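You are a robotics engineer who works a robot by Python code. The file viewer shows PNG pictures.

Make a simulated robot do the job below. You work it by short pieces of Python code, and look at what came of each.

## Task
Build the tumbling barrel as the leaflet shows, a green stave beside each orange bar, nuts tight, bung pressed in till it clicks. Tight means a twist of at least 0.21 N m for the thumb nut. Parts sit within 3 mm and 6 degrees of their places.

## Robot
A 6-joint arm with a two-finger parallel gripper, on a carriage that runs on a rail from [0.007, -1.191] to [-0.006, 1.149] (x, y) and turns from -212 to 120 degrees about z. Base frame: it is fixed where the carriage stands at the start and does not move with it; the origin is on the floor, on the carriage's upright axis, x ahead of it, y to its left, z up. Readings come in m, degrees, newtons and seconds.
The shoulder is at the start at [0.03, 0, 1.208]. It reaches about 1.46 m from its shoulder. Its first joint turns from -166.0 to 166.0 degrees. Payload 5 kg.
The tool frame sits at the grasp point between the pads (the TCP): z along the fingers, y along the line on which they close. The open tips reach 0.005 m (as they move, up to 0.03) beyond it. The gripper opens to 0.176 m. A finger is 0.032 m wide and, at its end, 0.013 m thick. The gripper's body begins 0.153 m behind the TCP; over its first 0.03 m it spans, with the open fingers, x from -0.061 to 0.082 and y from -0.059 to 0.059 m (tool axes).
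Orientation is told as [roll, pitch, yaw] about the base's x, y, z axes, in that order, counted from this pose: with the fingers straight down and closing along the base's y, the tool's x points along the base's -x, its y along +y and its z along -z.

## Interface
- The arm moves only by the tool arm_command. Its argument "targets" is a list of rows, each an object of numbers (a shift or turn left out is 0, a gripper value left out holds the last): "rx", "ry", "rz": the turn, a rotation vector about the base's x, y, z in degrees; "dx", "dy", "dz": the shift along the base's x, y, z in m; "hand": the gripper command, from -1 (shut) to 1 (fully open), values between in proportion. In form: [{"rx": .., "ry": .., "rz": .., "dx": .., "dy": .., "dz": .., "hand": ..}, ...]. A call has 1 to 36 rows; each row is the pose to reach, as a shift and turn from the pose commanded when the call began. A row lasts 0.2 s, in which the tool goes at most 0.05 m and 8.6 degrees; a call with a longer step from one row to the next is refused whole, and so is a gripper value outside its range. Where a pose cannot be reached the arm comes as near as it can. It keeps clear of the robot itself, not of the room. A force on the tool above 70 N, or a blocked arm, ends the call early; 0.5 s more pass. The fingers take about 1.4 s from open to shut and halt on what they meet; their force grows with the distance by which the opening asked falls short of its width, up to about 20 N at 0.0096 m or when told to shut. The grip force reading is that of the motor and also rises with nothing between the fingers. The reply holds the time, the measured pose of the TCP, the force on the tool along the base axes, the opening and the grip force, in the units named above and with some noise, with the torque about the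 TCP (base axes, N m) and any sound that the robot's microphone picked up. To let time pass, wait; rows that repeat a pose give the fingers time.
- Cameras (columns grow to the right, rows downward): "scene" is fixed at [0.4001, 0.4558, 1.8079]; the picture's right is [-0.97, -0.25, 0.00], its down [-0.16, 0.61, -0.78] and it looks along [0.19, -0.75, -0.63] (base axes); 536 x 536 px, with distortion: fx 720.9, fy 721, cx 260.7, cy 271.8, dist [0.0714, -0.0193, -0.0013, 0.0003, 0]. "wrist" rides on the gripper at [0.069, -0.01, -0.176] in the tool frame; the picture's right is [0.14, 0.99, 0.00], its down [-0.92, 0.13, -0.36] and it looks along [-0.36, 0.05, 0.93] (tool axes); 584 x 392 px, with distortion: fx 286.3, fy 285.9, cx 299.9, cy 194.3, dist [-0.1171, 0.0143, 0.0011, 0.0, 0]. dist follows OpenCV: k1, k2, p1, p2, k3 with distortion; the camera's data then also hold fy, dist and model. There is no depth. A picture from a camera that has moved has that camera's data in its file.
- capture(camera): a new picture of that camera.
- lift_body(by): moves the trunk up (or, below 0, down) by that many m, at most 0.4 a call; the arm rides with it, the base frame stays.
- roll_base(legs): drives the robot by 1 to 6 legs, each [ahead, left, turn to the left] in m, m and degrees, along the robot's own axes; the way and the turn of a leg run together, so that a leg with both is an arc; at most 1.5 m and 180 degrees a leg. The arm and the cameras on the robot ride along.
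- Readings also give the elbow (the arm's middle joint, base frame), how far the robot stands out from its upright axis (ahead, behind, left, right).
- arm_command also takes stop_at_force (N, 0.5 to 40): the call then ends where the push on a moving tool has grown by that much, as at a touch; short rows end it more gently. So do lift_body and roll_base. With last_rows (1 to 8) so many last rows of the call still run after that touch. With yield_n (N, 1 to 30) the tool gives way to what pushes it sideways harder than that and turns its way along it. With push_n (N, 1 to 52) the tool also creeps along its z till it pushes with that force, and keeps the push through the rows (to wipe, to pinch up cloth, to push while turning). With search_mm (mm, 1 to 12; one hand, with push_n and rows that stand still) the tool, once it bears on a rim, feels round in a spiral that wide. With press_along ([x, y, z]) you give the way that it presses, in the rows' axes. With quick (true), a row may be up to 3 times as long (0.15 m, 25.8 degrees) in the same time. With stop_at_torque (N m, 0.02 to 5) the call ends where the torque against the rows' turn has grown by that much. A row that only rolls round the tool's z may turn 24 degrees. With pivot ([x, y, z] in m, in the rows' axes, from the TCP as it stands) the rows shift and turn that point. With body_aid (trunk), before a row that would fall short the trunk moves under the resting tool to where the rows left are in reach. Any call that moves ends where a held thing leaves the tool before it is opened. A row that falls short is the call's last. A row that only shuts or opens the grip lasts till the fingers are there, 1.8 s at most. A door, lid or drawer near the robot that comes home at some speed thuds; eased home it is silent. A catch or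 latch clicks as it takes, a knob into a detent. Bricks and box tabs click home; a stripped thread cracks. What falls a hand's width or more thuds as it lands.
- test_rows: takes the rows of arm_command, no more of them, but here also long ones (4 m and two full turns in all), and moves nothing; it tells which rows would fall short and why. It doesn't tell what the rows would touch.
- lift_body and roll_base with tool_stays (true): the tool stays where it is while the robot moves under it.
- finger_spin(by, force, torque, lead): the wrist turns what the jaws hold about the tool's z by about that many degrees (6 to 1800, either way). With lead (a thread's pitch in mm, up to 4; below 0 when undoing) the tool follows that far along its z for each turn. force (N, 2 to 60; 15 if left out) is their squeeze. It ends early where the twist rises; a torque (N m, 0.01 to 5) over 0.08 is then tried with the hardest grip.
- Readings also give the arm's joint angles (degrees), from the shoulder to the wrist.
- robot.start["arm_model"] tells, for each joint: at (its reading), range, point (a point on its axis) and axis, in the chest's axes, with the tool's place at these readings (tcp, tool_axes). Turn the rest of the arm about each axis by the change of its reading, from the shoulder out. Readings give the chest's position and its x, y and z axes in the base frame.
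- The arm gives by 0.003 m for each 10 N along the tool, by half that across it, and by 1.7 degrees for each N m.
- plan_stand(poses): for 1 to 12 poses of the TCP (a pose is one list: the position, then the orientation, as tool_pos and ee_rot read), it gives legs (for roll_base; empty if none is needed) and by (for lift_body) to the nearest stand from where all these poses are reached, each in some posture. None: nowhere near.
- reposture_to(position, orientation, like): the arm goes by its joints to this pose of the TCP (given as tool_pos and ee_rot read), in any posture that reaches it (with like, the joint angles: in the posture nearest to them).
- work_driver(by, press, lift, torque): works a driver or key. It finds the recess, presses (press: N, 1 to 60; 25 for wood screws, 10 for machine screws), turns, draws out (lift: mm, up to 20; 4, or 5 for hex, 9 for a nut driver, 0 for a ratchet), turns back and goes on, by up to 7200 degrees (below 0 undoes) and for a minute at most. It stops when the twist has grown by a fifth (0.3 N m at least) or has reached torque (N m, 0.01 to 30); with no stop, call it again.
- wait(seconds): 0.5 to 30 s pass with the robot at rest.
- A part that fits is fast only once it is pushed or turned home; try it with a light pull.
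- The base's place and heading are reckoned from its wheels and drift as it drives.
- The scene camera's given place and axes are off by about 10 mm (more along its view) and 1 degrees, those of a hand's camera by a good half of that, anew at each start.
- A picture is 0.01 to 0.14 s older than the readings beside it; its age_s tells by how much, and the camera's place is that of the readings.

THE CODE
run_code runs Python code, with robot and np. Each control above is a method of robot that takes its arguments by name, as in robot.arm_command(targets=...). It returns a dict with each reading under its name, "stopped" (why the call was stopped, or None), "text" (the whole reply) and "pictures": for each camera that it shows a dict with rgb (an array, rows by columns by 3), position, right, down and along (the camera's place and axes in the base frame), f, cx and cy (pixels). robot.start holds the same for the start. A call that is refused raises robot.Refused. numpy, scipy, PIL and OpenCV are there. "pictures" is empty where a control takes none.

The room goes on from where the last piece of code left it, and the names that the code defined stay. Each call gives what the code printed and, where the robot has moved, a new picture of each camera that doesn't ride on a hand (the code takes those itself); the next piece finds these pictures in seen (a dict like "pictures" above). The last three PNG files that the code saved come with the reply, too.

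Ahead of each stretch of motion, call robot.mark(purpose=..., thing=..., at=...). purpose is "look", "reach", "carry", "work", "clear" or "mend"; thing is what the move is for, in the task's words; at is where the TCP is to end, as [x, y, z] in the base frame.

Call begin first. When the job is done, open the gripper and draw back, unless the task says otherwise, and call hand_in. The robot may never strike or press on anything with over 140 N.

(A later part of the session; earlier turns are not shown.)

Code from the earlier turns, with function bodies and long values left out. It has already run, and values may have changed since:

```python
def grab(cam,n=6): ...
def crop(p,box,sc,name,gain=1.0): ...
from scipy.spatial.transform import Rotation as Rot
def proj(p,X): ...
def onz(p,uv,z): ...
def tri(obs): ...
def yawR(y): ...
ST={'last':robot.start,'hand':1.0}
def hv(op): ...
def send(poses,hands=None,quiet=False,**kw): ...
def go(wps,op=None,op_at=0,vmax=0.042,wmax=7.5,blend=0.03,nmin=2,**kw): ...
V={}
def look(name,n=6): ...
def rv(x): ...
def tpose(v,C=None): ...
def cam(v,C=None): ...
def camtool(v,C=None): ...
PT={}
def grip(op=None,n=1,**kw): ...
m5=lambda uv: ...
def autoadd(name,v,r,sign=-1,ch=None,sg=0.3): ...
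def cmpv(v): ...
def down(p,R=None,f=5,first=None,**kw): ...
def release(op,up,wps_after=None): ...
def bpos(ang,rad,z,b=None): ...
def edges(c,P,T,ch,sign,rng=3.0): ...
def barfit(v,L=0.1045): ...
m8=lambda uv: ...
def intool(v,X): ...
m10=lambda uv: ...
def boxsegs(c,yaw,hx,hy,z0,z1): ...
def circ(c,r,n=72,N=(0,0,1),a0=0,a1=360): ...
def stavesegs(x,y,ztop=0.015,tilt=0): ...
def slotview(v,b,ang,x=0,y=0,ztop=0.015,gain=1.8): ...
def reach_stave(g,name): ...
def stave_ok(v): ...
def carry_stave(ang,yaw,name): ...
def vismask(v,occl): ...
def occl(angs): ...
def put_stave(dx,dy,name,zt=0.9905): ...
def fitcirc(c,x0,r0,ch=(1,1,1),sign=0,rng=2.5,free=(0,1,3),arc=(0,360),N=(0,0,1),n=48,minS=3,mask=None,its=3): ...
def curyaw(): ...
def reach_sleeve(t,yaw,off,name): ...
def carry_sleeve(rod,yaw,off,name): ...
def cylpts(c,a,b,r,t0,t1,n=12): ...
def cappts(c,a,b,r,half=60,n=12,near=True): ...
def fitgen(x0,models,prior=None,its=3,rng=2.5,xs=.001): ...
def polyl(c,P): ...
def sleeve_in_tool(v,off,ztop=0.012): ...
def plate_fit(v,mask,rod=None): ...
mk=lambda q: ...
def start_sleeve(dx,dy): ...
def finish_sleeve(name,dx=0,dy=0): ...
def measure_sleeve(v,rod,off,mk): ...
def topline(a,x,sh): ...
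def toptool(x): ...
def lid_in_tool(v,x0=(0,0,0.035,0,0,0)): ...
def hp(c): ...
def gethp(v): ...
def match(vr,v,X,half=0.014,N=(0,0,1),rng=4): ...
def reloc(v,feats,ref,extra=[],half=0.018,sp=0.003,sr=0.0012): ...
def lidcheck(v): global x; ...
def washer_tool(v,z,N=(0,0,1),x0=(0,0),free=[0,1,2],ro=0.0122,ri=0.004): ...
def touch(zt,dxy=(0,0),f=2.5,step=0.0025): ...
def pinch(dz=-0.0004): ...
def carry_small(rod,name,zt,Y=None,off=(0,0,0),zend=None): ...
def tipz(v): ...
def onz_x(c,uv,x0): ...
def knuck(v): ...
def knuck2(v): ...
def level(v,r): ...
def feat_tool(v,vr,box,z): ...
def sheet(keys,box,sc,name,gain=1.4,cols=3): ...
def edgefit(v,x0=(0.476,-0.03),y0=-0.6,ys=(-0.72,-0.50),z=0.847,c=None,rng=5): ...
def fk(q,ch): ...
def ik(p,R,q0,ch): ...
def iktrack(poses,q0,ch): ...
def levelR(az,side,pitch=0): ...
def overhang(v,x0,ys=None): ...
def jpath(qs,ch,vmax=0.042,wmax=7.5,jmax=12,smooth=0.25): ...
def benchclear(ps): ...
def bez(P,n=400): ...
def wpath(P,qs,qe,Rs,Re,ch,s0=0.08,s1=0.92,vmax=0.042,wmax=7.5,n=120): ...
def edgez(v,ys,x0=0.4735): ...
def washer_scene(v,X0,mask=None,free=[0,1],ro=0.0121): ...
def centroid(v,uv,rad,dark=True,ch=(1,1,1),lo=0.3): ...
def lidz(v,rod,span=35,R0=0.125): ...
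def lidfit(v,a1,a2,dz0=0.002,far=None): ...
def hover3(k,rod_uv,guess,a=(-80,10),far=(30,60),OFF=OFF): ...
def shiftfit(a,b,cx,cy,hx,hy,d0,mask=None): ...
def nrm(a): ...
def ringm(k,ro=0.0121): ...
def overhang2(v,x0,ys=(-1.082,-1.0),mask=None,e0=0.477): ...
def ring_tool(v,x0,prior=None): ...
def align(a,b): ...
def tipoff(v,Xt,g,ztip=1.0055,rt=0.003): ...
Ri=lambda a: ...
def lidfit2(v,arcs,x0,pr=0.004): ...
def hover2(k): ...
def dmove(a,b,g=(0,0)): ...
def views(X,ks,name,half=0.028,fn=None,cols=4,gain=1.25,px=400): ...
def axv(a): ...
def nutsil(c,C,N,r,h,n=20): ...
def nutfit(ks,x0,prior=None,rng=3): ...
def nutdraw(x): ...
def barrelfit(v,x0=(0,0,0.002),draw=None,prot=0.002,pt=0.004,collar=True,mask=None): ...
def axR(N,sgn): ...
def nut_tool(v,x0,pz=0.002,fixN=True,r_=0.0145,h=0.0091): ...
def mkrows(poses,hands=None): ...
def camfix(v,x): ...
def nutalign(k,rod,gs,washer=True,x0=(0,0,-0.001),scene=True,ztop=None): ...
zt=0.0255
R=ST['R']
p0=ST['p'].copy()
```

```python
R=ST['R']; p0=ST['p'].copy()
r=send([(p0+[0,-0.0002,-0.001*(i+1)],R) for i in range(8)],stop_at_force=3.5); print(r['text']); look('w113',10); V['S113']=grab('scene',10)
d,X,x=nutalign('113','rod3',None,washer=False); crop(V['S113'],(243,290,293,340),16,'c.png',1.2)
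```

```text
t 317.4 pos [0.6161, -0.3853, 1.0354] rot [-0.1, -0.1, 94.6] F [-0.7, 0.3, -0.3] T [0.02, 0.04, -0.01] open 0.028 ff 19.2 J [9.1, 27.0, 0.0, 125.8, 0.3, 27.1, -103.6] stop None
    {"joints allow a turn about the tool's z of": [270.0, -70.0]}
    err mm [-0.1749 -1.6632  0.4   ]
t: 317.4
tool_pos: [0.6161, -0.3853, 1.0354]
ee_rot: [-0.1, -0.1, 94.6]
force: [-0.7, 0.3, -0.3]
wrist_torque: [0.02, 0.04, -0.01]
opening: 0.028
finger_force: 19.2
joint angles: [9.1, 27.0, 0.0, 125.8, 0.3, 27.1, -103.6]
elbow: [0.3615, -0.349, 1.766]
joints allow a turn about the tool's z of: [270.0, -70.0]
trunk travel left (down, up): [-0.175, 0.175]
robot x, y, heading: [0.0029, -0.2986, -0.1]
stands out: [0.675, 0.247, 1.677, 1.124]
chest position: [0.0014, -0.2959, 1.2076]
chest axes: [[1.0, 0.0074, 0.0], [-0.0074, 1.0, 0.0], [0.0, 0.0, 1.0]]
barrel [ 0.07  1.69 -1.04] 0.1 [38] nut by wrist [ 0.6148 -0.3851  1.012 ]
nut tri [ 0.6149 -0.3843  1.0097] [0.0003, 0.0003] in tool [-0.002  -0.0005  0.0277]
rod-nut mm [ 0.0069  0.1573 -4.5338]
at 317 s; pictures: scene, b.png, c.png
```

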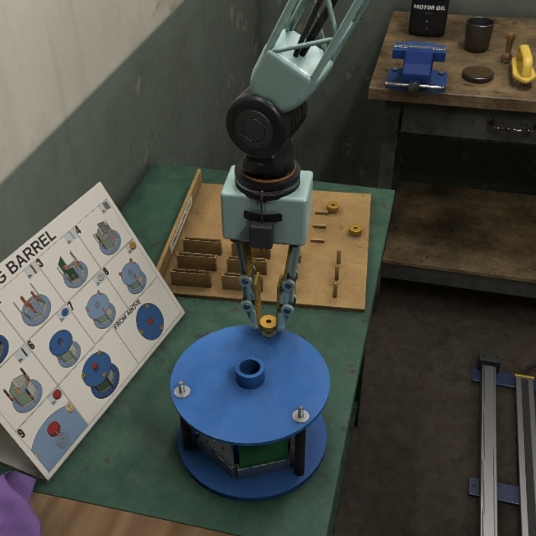

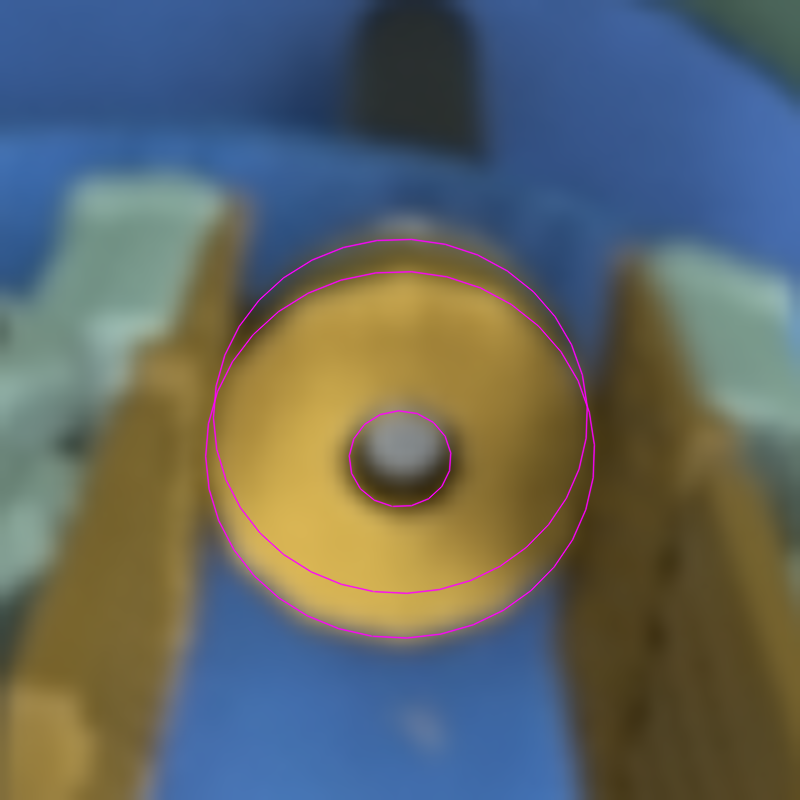

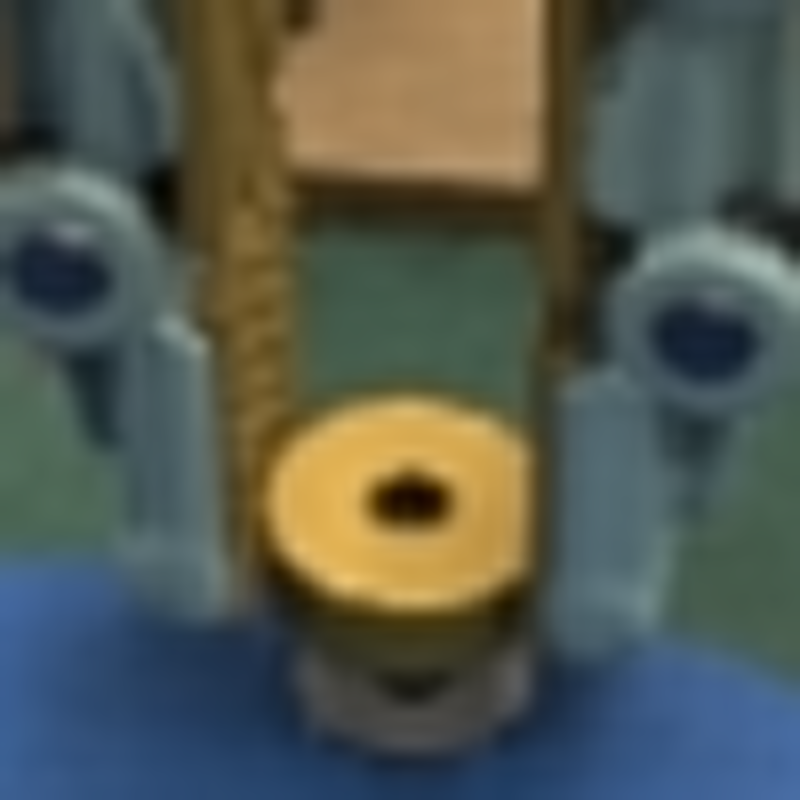

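```python
R=ST['R']; p0=ST['p'].copy()
r=send([(p0+[0,0,-0.0011*(i+1)],R) for i in range(9)],stop_at_force=3.5); print(r['text']); look('w114',10); V['S114']=grab('scene',10)
d,X,x=nutalign('114','rod3',None,washer=False); crop(V['S114'],(243,295,293,345),16,'c.png',1.2)
```

```text
t 318.6 pos [0.6149, -0.3843, 1.0328] rot [0.0, -0.2, 94.7] F [0.0, 0.8, -0.2] T [0.03, 0.1, 0.03] open 0.028 ff 19.4 J [9.1, 27.3, 0.0, 125.9, 0.4, 26.9, -103.7] stop stopped in row 3: the force on the tool changed by as much as was asked; the commanded pose now lies on the row's line, as far along as the tool got
    {"joints allow a turn about the tool's z of": [270.0, -70.0], 'stopped in row 3': "the force on the tool changed by as much as was asked; the commanded pose now lies on the row's line, as far along as the tool got"}
    err mm [0. 0. 0.]
t: 318.6
tool_pos: [0.6149, -0.3843, 1.0328]
ee_rot: [0.0, -0.2, 94.7]
force: [0.0, 0.8, -0.2]
wrist_torque: [0.03, 0.1, 0.03]
opening: 0.028
finger_force: 19.4
joint angles: [9.1, 27.3, 0.0, 125.9, 0.4, 26.9, -103.7]
elbow: [0.3666, -0.3457, 1.7671]
joints allow a turn about the tool's z of: [270.0, -70.0]
trunk travel left (down, up): [-0.175, 0.175]
robot x, y, heading: [0.0029, -0.2986, -0.1]
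stands out: [0.676, 0.247, 1.677, 1.124]
chest position: [0.0013, -0.296, 1.2076]
chest axes: [[1.0, 0.0074, 0.0001], [-0.0074, 1.0, 0.0001], [-0.0001, -0.0001, 1.0]]
stopped in row 3: the force on the tool changed by as much as was asked; the commanded pose now lies on the row's line, as far along as the tool got
barrel [ 1.15  1.21 -1.01] 0.1 [38] nut by wrist [ 0.6149 -0.3852  1.0084]
nut tri [ 0.6147 -0.3849  1.0077] [0.0001, 0.0001] in tool [-0.0015 -0.0005  0.0263]
rod-nut mm [ 0.1856  0.8418 -2.4598]
at 319 s; pictures: scene, b.png, c.png
```

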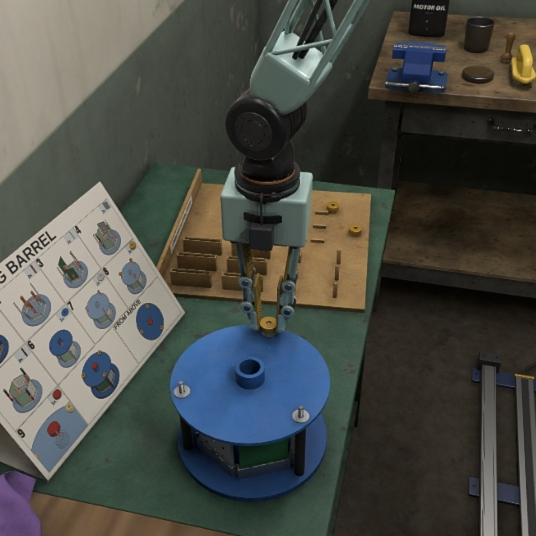

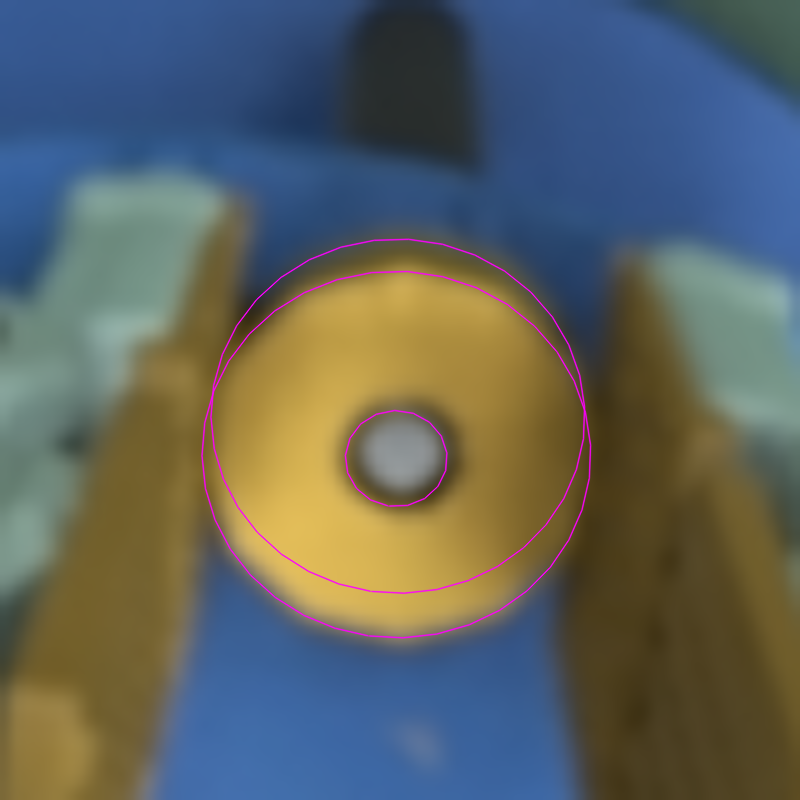

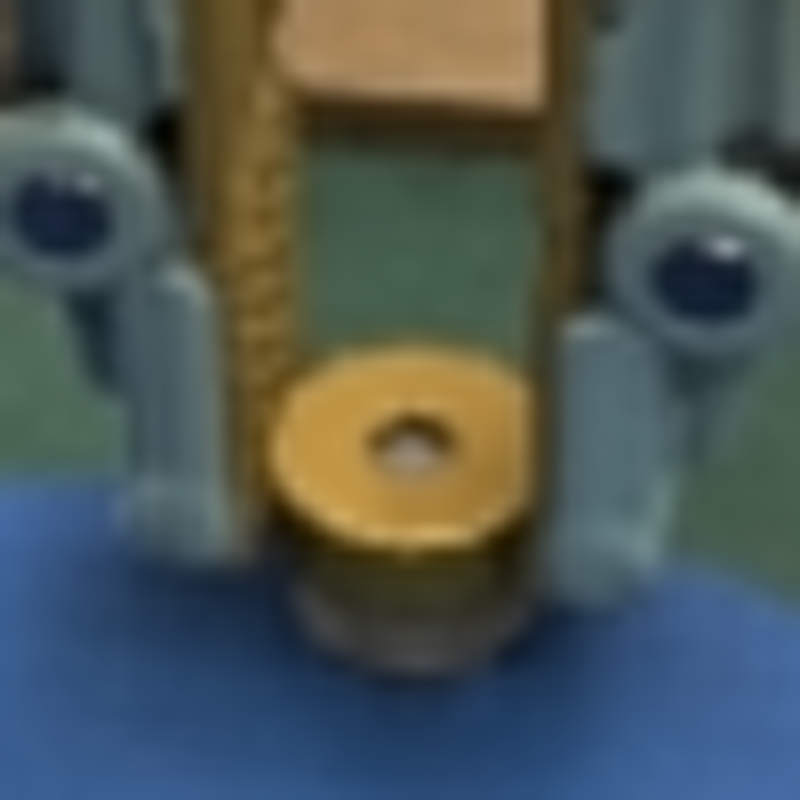

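```python
R=ST['R']; p0=ST['p'].copy(); q=p0+R@np.array([-0.0012,-0.0003,0.0065])
robot.mark(purpose='work',thing='thumb nut',at=(q-[0,0,0.005]).tolist())
r=send([(p0,R)],[hv(0.036)],quiet=True); r=send([((p0+q)/2,R),(q,R)]); look('w115',8)
def rod_tool(v,z,g=None):
    ct=camtool(v); g=centroid(v,proj(ct,[0,0,z])[0] if g is None else g,(4.5,4.5),dark=False,ch=(-0.5,0,1)); return onz(ct,g,z)[0]
print('rod in tool',rod_tool('w115',0.0205)); crop(V['w115'],(260,140,340,220),10,'a.png',1.2)
```

```text
t 320.1 pos [0.6163, -0.3828, 1.0262] rot [0.0, -0.1, 94.7] F [0.2, -0.9, -0.2] T [0.03, 0.04, 0.02] open 0.0364 ff 0.0 J [8.8, 27.8, 0.0, 126.0, 0.2, 26.2, -103.3] stop None
    {"joints allow a turn about the tool's z of": [270.0, -70.0]}
    err mm [ 1.2057  0.2784 -0.1   ]
rod in tool [0.0016 0.0005 0.0205]
at 320 s; pictures: scene, a.png
```

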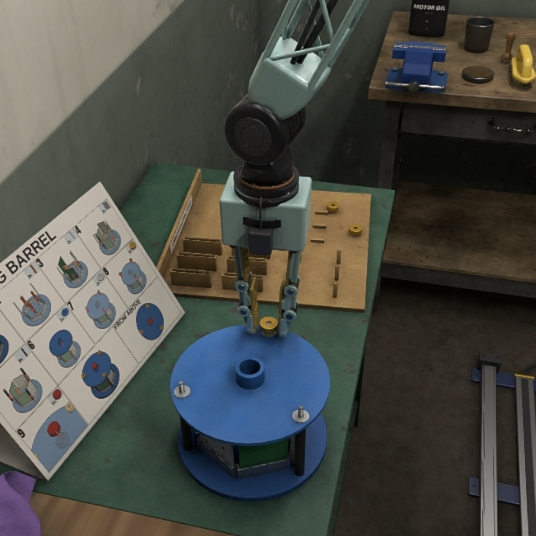

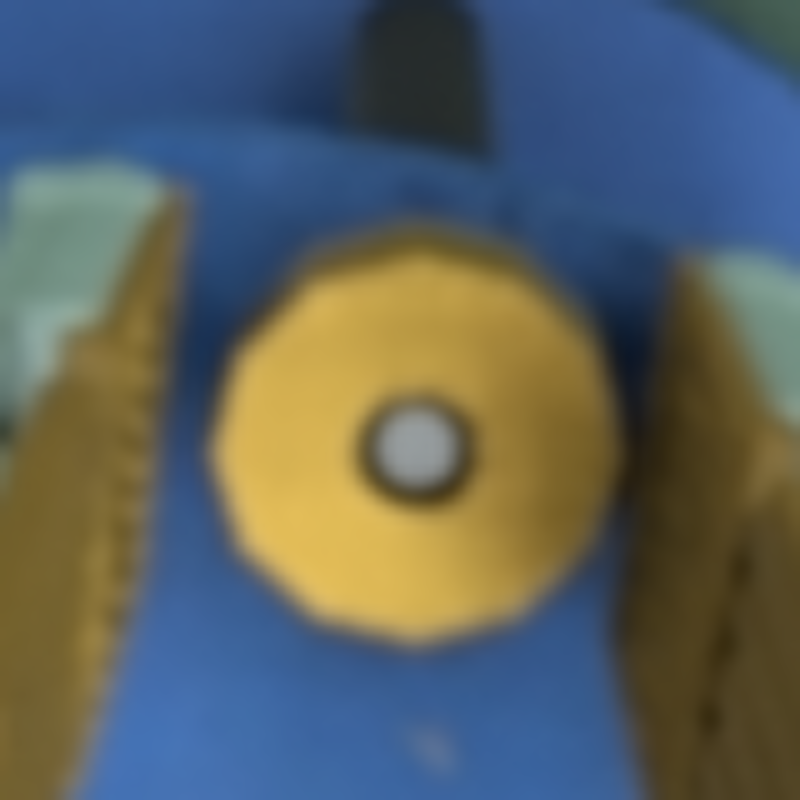

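```python
R=ST['R']; p0=ST['p'].copy(); q=p0+R@np.array([0.0009,0.0004,0])
r=send([(q,R)]); look('w116',8); e_=rod_tool('w116',0.0215); print('rod in tool',e_)
def spin(by,**kw):
    r=robot.finger_spin(by=by,**kw); ST['last']=r; ST['p']=np.array(r['tool_pos']); ST['R']=yawR(r['ee_rot'][2]); print(r['text']); return r
if np.hypot(*e_[:2])<0.0009:
    r=spin(1800,force=15,torque=0.32,lead=1.25); look('w117',8); V['S117']=grab('scene',10)
    crop(V['w117'],(260,140,340,220),10,'a.png',1.2); crop(V['S117'],(243,295,293,345),16,'c.png',1.2); print(shiftfit('S114','S117',250,373,18,16,(0,0)),shiftfit('S114','S117',182,388,10,10,(0,0)))
```

```text
t 320.7 pos [0.6162, -0.3835, 1.0275] rot [0.0, -0.1, 94.7] F [1.0, -0.2, -0.2] T [0.04, -0.02, -0.02] open 0.0364 ff 0.1 J [9.0, 27.8, 0.0, 126.0, 0.3, 26.3, -103.5] stop None
    {"joints allow a turn about the tool's z of": [270.0, -70.0]}
    err mm [1.4258 0.5099 1.2   ]
rod in tool [-0.0003  0.0007  0.0215]
t: 379.1
tool_pos: [0.6156, -0.3838, 1.0237]
ee_rot: [-0.1, -0.2, -155.8]
force: [-0.2, 0.0, -0.7]
mean force: [0.05, 0.03, -0.04]
wrist_torque: [0.02, 0.02, -0.01]
opening: 0.0423
finger_force: 0.1
joint angles: [8.9, 28.1, 0.0, 126.2, -0.1, 25.8, 147.5]
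elbow: [0.3717, -0.3459, 1.7589]
trunk travel left (down, up): [-0.175, 0.175]
robot x, y, heading: [0.0029, -0.2986, -0.1]
stands out: [0.694, 0.247, 1.677, 1.124]
chest position: [0.0014, -0.2959, 1.2076]
chest axes: [[1.0, 0.0074, 0.0], [-0.0074, 1.0, 0.0], [0.0, 0.0, 1.0]]
fingers rolled: 1150.0
strokes: 7
(array([ 0.0018, -0.0071]), np.float64(1.0982904249689796)) (array([-0.0021,  0.0013]), np.float64(0.5945025674275257))
at 379 s; pictures: scene, a.png, c.png
```

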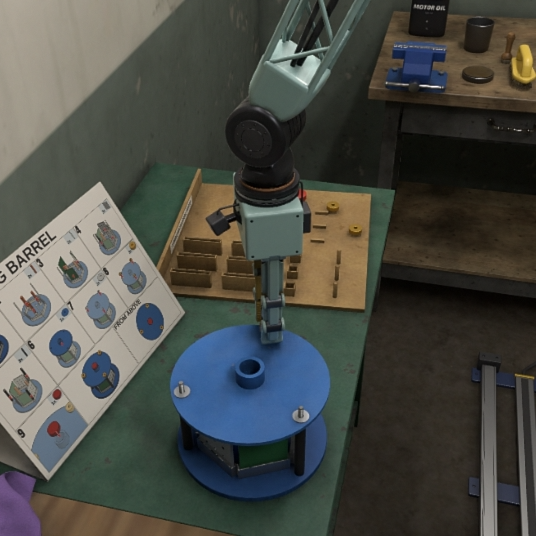

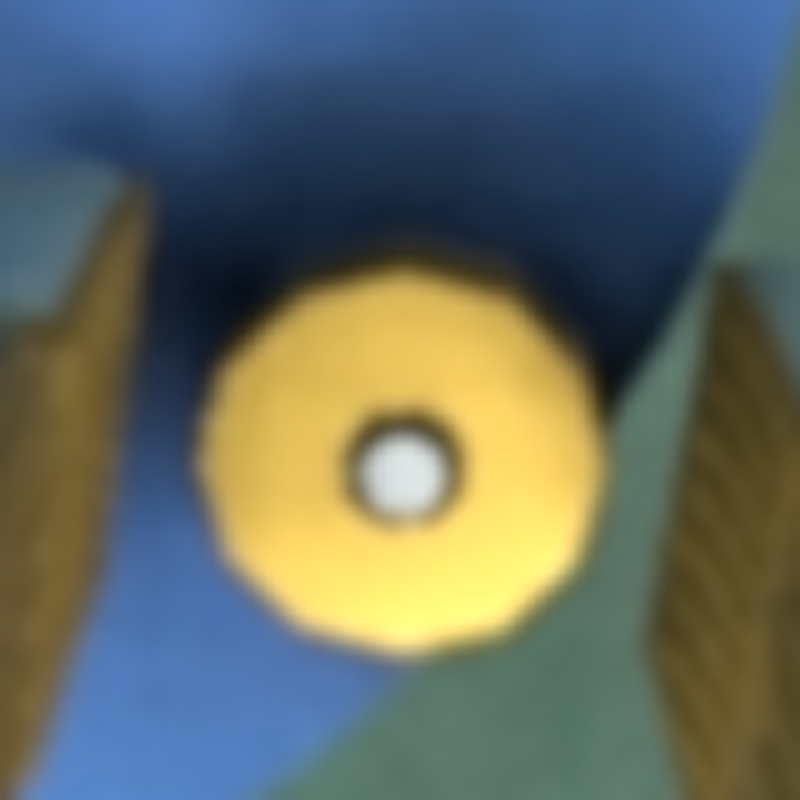

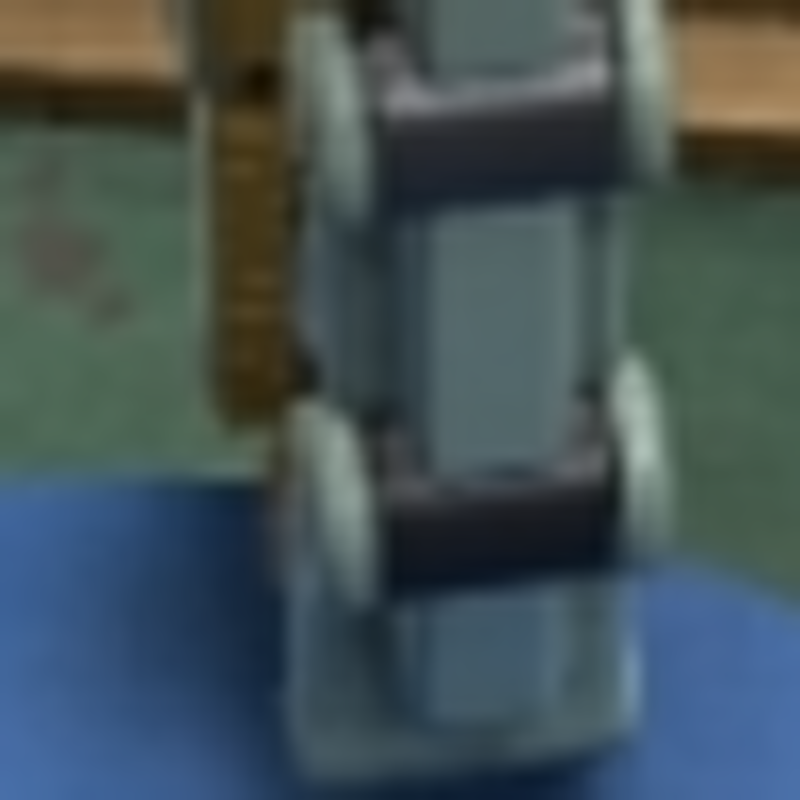

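```python
r=spin(1000,force=15,torque=0.32,lead=1.25); print({k:v for k,v in r.items() if k not in ('text','pictures')}); look('w118',8); V['S118']=grab('scene',10)
crop(V['w118'],(260,140,340,220),10,'a.png',1.2); crop(V['S118'],(243,295,293,345),16,'c.png',1.2); print(shiftfit('S114','S118',250,373,18,16,(0,0)),shiftfit('S114','S118',182,388,10,10,(0,0)))
```

```text
t: 410.6
tool_pos: [0.6151, -0.3836, 1.0225]
ee_rot: [0.1, -0.4, -63.3]
force: [0.5, -0.4, -0.1]
mean force: [0.09, 0.2, -0.03]
wrist_torque: [0.02, -0.02, 0.03]
opening: 0.0423
finger_force: 0.1
joint angles: [8.8, 28.0, 0.0, 126.4, -0.5, 25.3, 55.4]
elbow: [0.3717, -0.3459, 1.7589]
trunk travel left (down, up): [-0.175, 0.175]
robot x, y, heading: [0.0029, -0.2986, -0.1]
stands out: [0.683, 0.247, 1.677, 1.124]
chest position: [0.0014, -0.2959, 1.2076]
chest axes: [[1.0, 0.0074, 0.0], [-0.0074, 1.0, 0.0], [0.0, 0.0, 1.0]]
fingers rolled: 302.0
strokes: 4
stopped: the twist at the wrist rose to the torque asked for
{'stopped': 'the twist at the wrist rose to the torque asked for', 't': 410.6, 'tool_pos': [0.6151, -0.3836, 1.0225], 'ee_rot': [0.1, -0.4, -63.3], 'force': [0.5, -0.4, -0.1], 'mean force': [0.09, 0.2, -0.03], 'wrist_torque': [0.02, -0.02, 0.03], 'opening': 0.0423, 'finger_force': 0.1, 'joint angles': [8.8, 28.0, 0.0, 126.4, -0.5, 25.3, 55.4], 'elbow': [0.3717, -0.3459, 1.7589], 'trunk travel left (down, up)': [-0.175, 0.175], 'robot x, y, heading': [0.0029, -0.2986, -0.1], 'stands out': [0.683, 0.247, 1.677, 1.124], 'chest position': [0.0014, -0.2959, 1.2076], 'chest axes': [[1.0, 0.0074, 0.0], [-0.0074, 1.0, 0.0], [0.0, 0.0, 1.0]], 'fingers rolled': 302.0, 'strokes': 4}
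(array([-0.0068, -0.0292]), np.float64(0.8984884906935591)) (array([ 0.0036, -0.0026]), np.float64(0.5072862483365981))
at 411 s; pictures: scene, a.png, c.png
```

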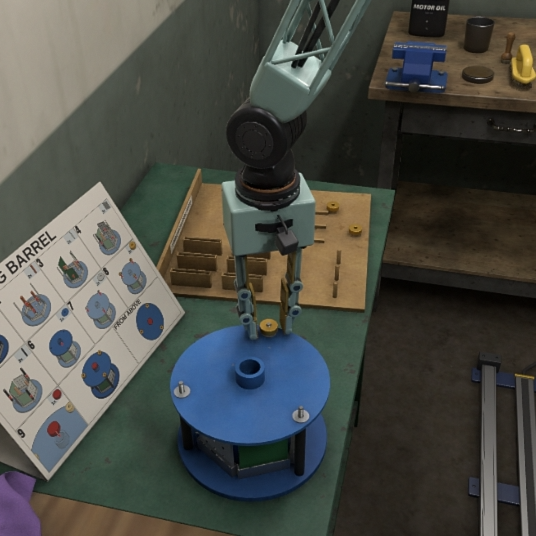

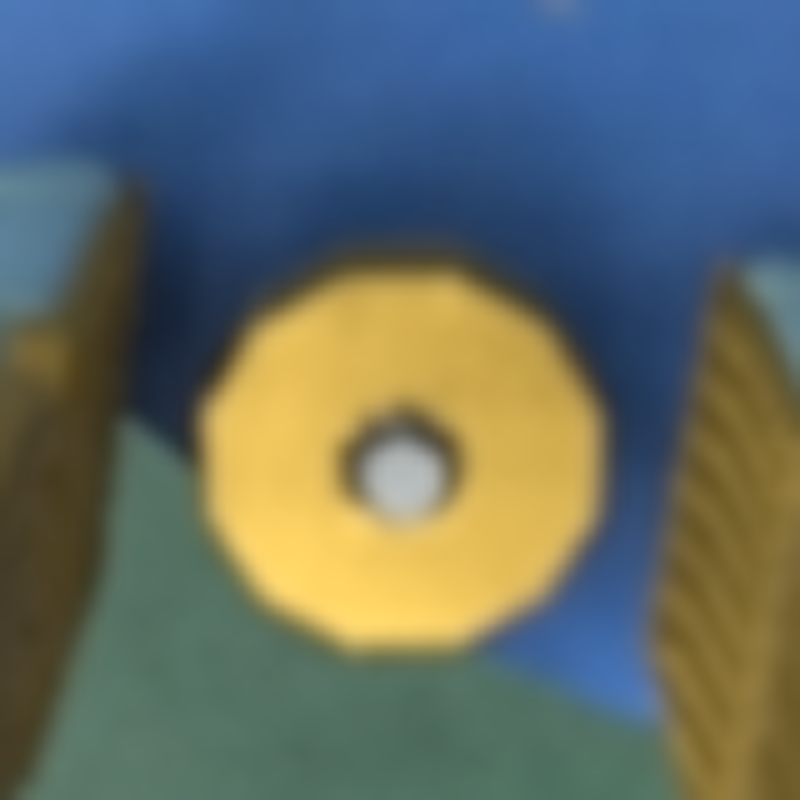

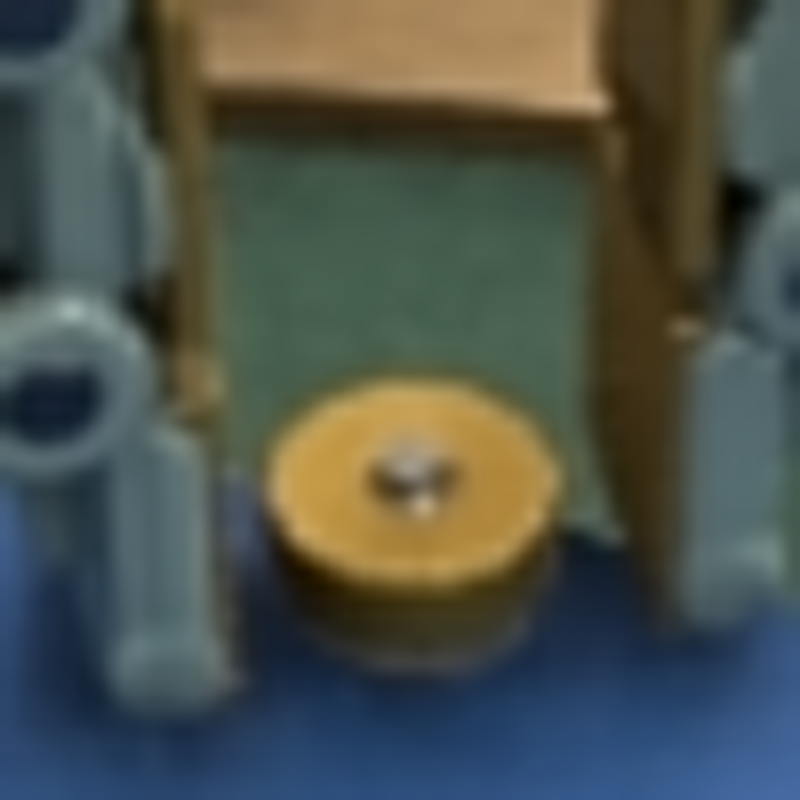

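```python
R=ST['R']; p0=ST['p'].copy(); NA=np.array([0.5409,-0.8715,0.8715]); Y=yawR(-75); hov=np.r_[NA[:2],0.916]
robot.mark(purpose='reach',thing='thumb nut',at=[NA[0],NA[1],0.891])
r=go([(p0+[0,0,0.055],R),(np.array([0.60,-0.48,1.085]),R),(hov+[0,0.04,0.075],Y),(hov+[0,0,0.028],Y),(hov,Y)],blend=0.022)
look('w119',8); V['S119']=grab('scene',8); crop(V['w119'],(0,0,584,392),2,'a.png',1.1)
tp,tR=tpose('w119'); xt,e,n=nut_tool('w119',[0,0,tp[2]-0.8725,0,0],pz=0.0005); print(xt,e,n)
crop(V['S119'],(243,295,293,345),14,'c.png',1.2)
```

```text
t 414.5 pos [0.5405, -0.8719, 0.9168] rot [0.1, -0.2, -75.2] F [0.3, 1.0, 0.1] T [0.0, 0.0, -0.01] open 0.0423 ff 0.2 J [49.0, 45.1, 0.0, 104.9, 0.2, 29.7, 26.4] stop None
    {"joints allow a turn about the tool's z of": [140.0, -200.0]}
    err mm [-0.4 -0.4  0.8]
[-0.0015  0.0007  0.0447 -0.0037  0.001 ] 0.3 [28, 24]
at 414 s; pictures: scene, a.png, b.png, c.png
```

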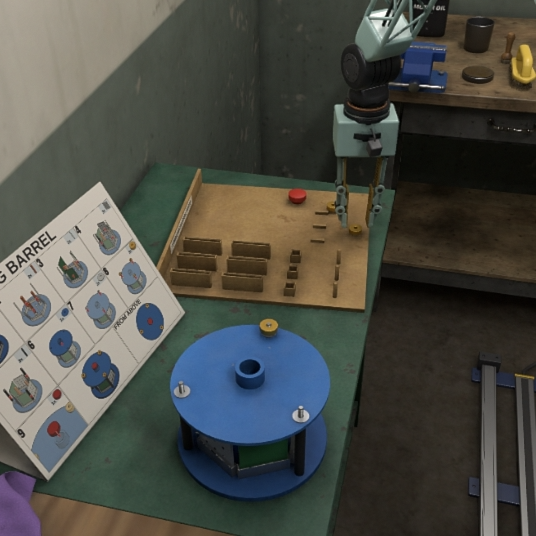

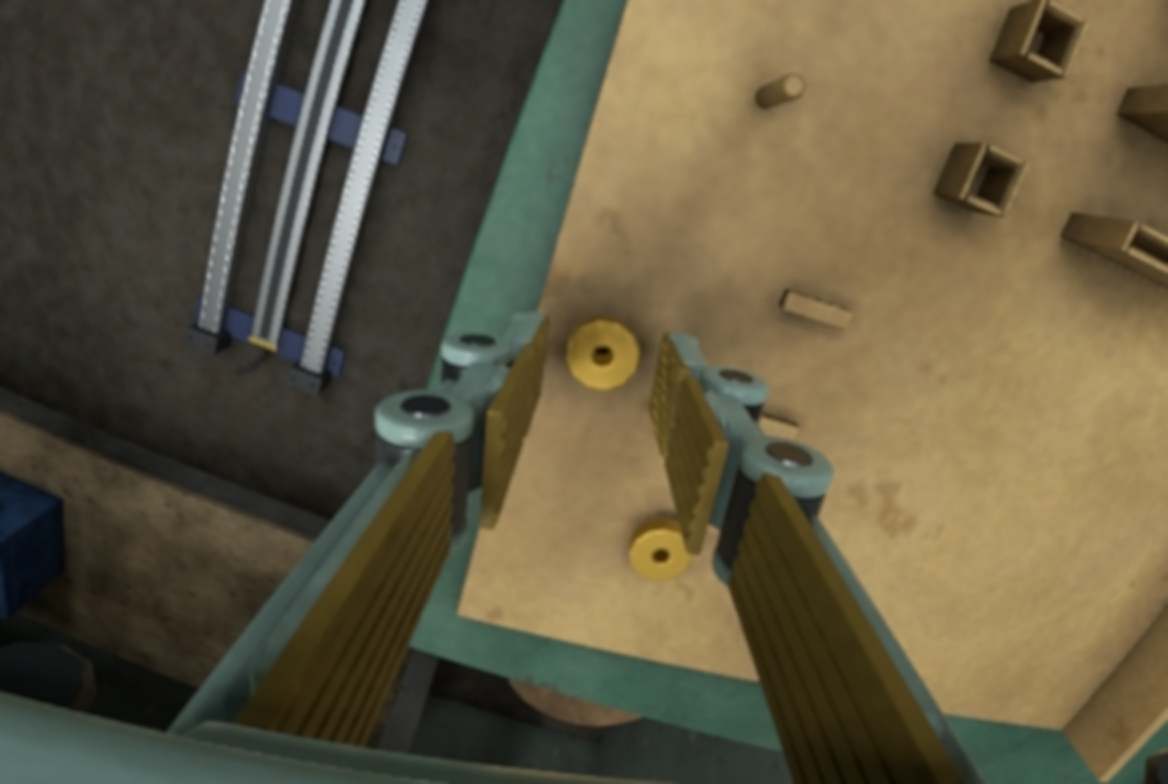

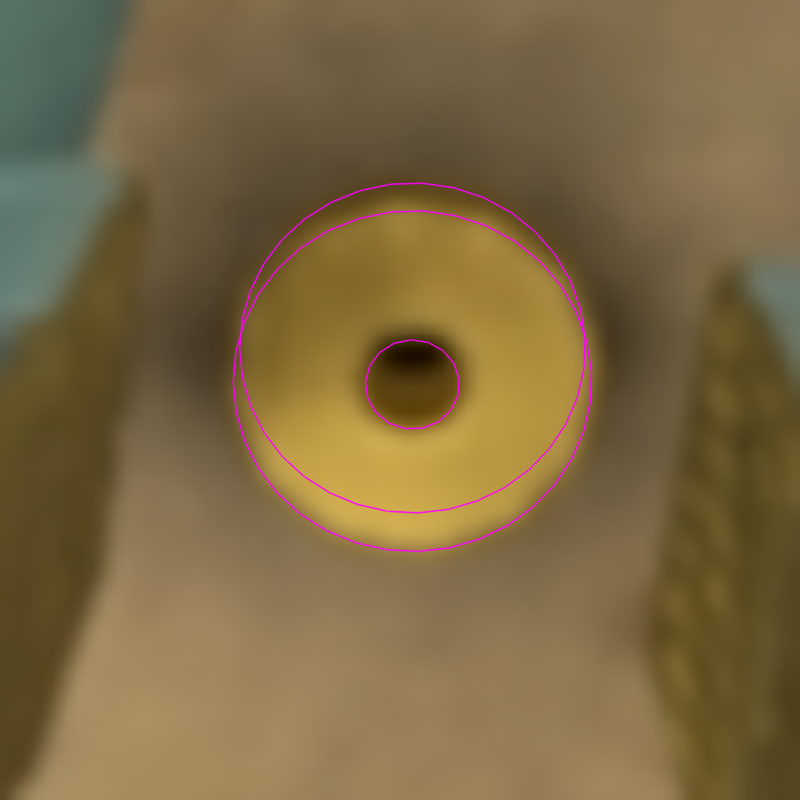

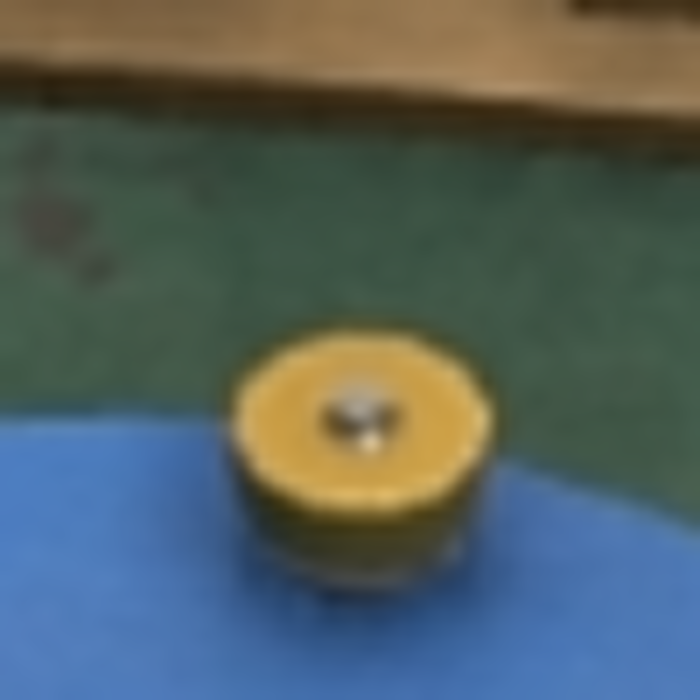

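```python
def pick_nut(k,xt,zc=0.8908):
    R=ST['R']; p0=ST['p'].copy(); d=R@np.array([xt[0],xt[1],0]); d[2]=zc-p0[2]
    r=send([(p0+d*np.array([a,a,b]),R) for a,b in [(0.6,0.25),(1,0.6),(1,0.88),(1,1)]],quiet=True); r=grip(); look('w'+k,8)
    ztop=tpose('w'+k)[0][2]*0.5+r['tool_pos'][2]*0.5-0.8725; x,e,n=nut_tool('w'+k,[0,0,ztop,0,0],pz=0.0003); print(x,e,n); return x,r
def carry_nut(k,rod,xt,Y):
    R=ST['R']; p0=ST['p'].copy(); t=PT[rod]+[0,0,0.0145+0.005+0.001]-Y@xt[:3]; Ri=lambda a:rv(Rot.from_matrix(Y@R.T).as_rotvec()*a)@R
    robot.mark(purpose='carry',thing='thumb nut',at=(t-[0,0,0.018]).tolist())
    u=t-p0; u[2]=0; u/=np.linalg.norm(u); a=p0+u*0.2; a[2]=1.075; b=t-u*0.03; b[2]=1.085
    r=go([(p0+[0,0,0.06],R),(a,Ri(0.4)),(b,Y),(t+[0,0,0.015],Y),(t,Y)],blend=0.02); look('w'+k,10); V['S'+k]=grab('scene',10); return r
PT['rod2']=np.array([0.5291,-0.2257,1.0052]); PT['rod1']=np.array([0.7094,-0.2304,1.0052])
xt,r=pick_nut('120',xt)
if 0.027<r['opening']<0.030:
    zt=xt[2]; r=carry_nut('121','rod2',xt,yawR(-78)); d,X,x=nutalign('121','rod2',None); barrelfit('w121',x0=x[:3],draw='a.png'); crop(V['S121'],(276,372,326,422),16,'c.png',1.2)
```

```text
t 416.4 pos [0.5431, -0.8736, 0.8906] rot [0.1, -0.3, -75.2] F [-0.2, -0.5, 0.0] T [-0.02, 0.01, 0.01] open 0.0274 ff 19.5 J [48.9, 47.1, 0.0, 104.7, 0.1, 27.8, 26.6] stop None
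    {'mean force': [0.24, 0.0, 0.17], "joints allow a turn about the tool's z of": [140.0, -200.0]}
    err mm [ 1.1423 -0.7788 -0.2   ]
[ 0.0016 -0.0002  0.0185 -0.0079  0.0011] 0.3 [25, 24]
t 421.0 pos [0.5291, -0.227, 1.0436] rot [0.0, -0.2, -78.5] F [0.0, 0.8, -0.5] T [-0.04, -0.01, -0.05] open 0.0274 ff 19.4 J [-7.6, 21.7, 0.0, 136.0, -0.6, 22.2, 87.1] stop None
    {"joints allow a turn about the tool's z of": [80.0, -260.0]}
    err mm [-0.5205  0.2221 -0.5513]
barrel [ 0.39 -0.06  0.63] 0.11 [64] nut by wrist [ 0.5289 -0.226   1.0251]
nut tri [ 0.5286 -0.2254  1.0268] [0.0001, 0.0001] in tool [ 0.0021 -0.0004  0.0168]
washer [ 0.5289 -0.2249] 0.11 [22] washer-nut mm [0.2665 0.5576]
rod-nut mm [  0.4924  -0.2781 -21.5538]
at 421 s; pictures: scene, b.png, a.png, c.png
```

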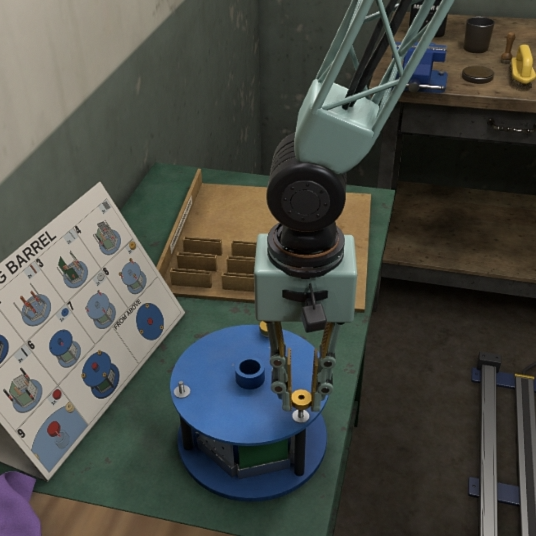

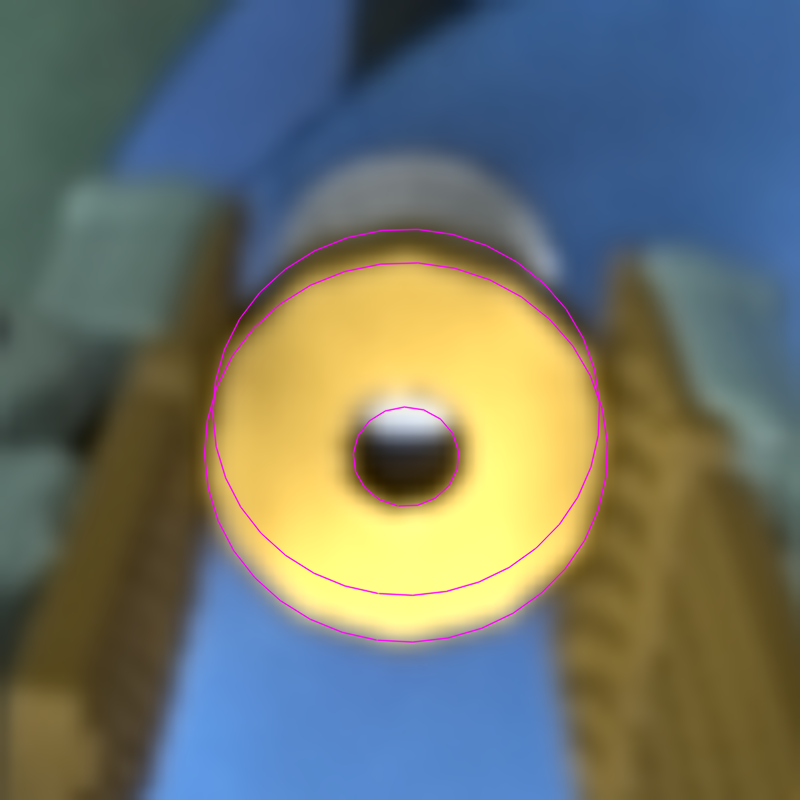

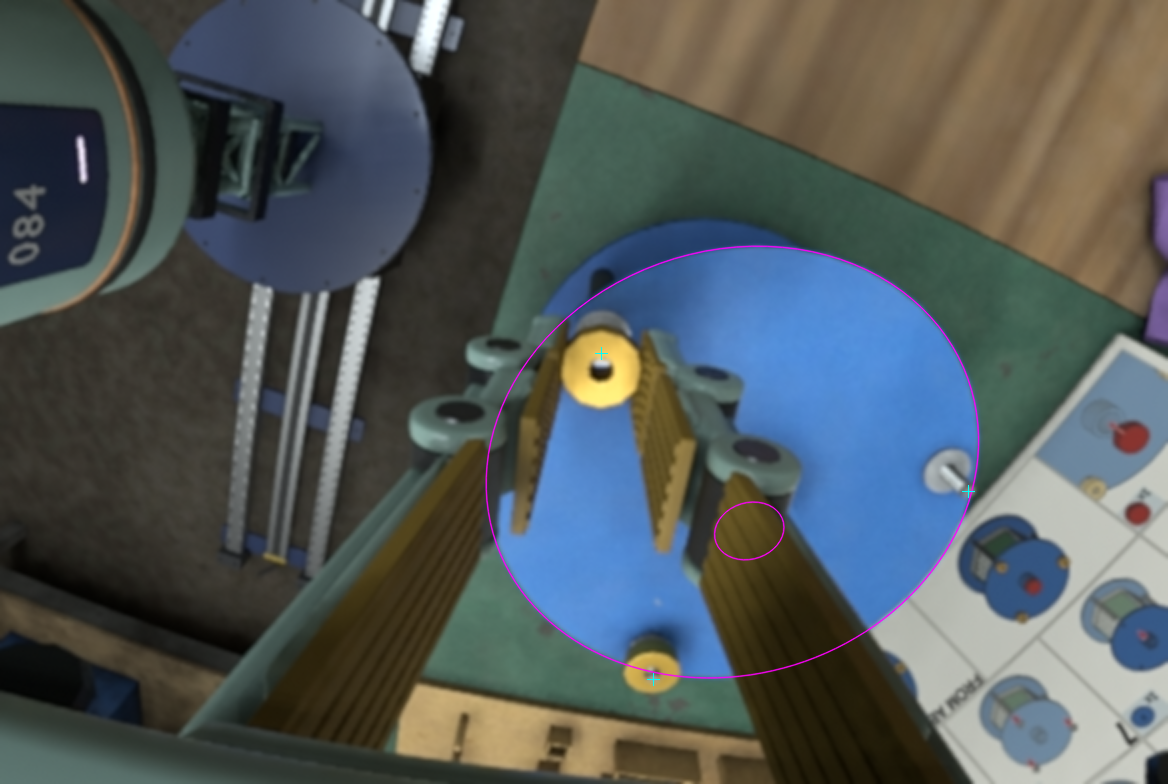

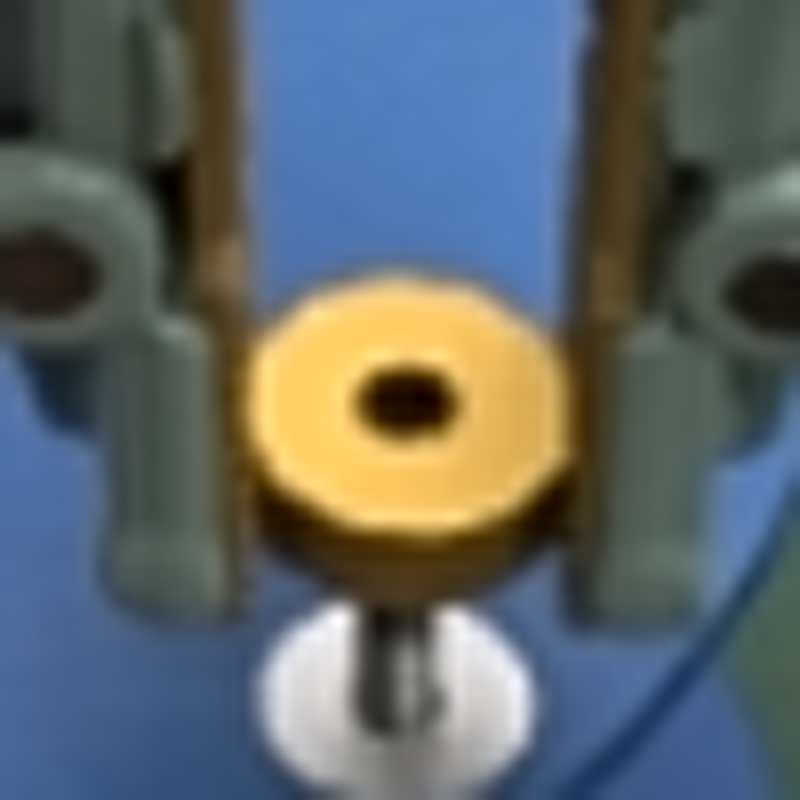

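```python
def slide_nut(k,rod,dxy):
    R=ST['R']; p0=ST['p'].copy(); zs=np.array([2,4,5.5,7,8.5,11,13.5,15.5,17,18.2,19.4,20.6,21.8])*1e-3
    r=send([(p0+[dxy[0],dxy[1],-z],R) for z in zs],stop_at_force=3.5); print('sank',(p0[2]-r['tool_pos'][2])*1e3); look('w'+k,10); V['S'+k]=grab('scene',10); return r
r=slide_nut('122','rod2',(0.0003,0.0002)); d,X,x=nutalign('122','rod2',None,washer=False,scene=False); crop(V['S122'],(276,382,326,432),16,'c.png',1.2); print('rod in tool',rod_tool('w122',zt+0.002))
```

```text
t 423.9 pos [0.5304, -0.2272, 1.0248] rot [0.0, -0.4, -78.4] F [-0.4, -0.4, 0.6] T [0.0, 0.01, -0.01] open 0.0274 ff 20.1 J [-7.8, 23.6, 0.0, 136.6, -1.1, 19.8, 87.7] stop stopped in row 12: the force on the tool changed by as much as was asked; the commanded pose now lies on the row's line, as far along as the tool got
    {"joints allow a turn about the tool's z of": [80.0, -260.0], 'stopped in row 12': "the force on the tool changed by as much as was asked; the commanded pose now lies on the row's line, as far along as the tool got"}
    err mm [0. 0. 0.]
sank 19.351273061440686
barrel [ 2.23  1.26 -0.08] 0.1 [60] nut by wrist [ 0.5289 -0.2257  1.0071]
rod-nut mm [ 0.2232 -0.0266 -1.8632]
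rod in tool [ 0.0016 -0.0001  0.0205]
at 424 s; pictures: scene, b.png, c.png
```

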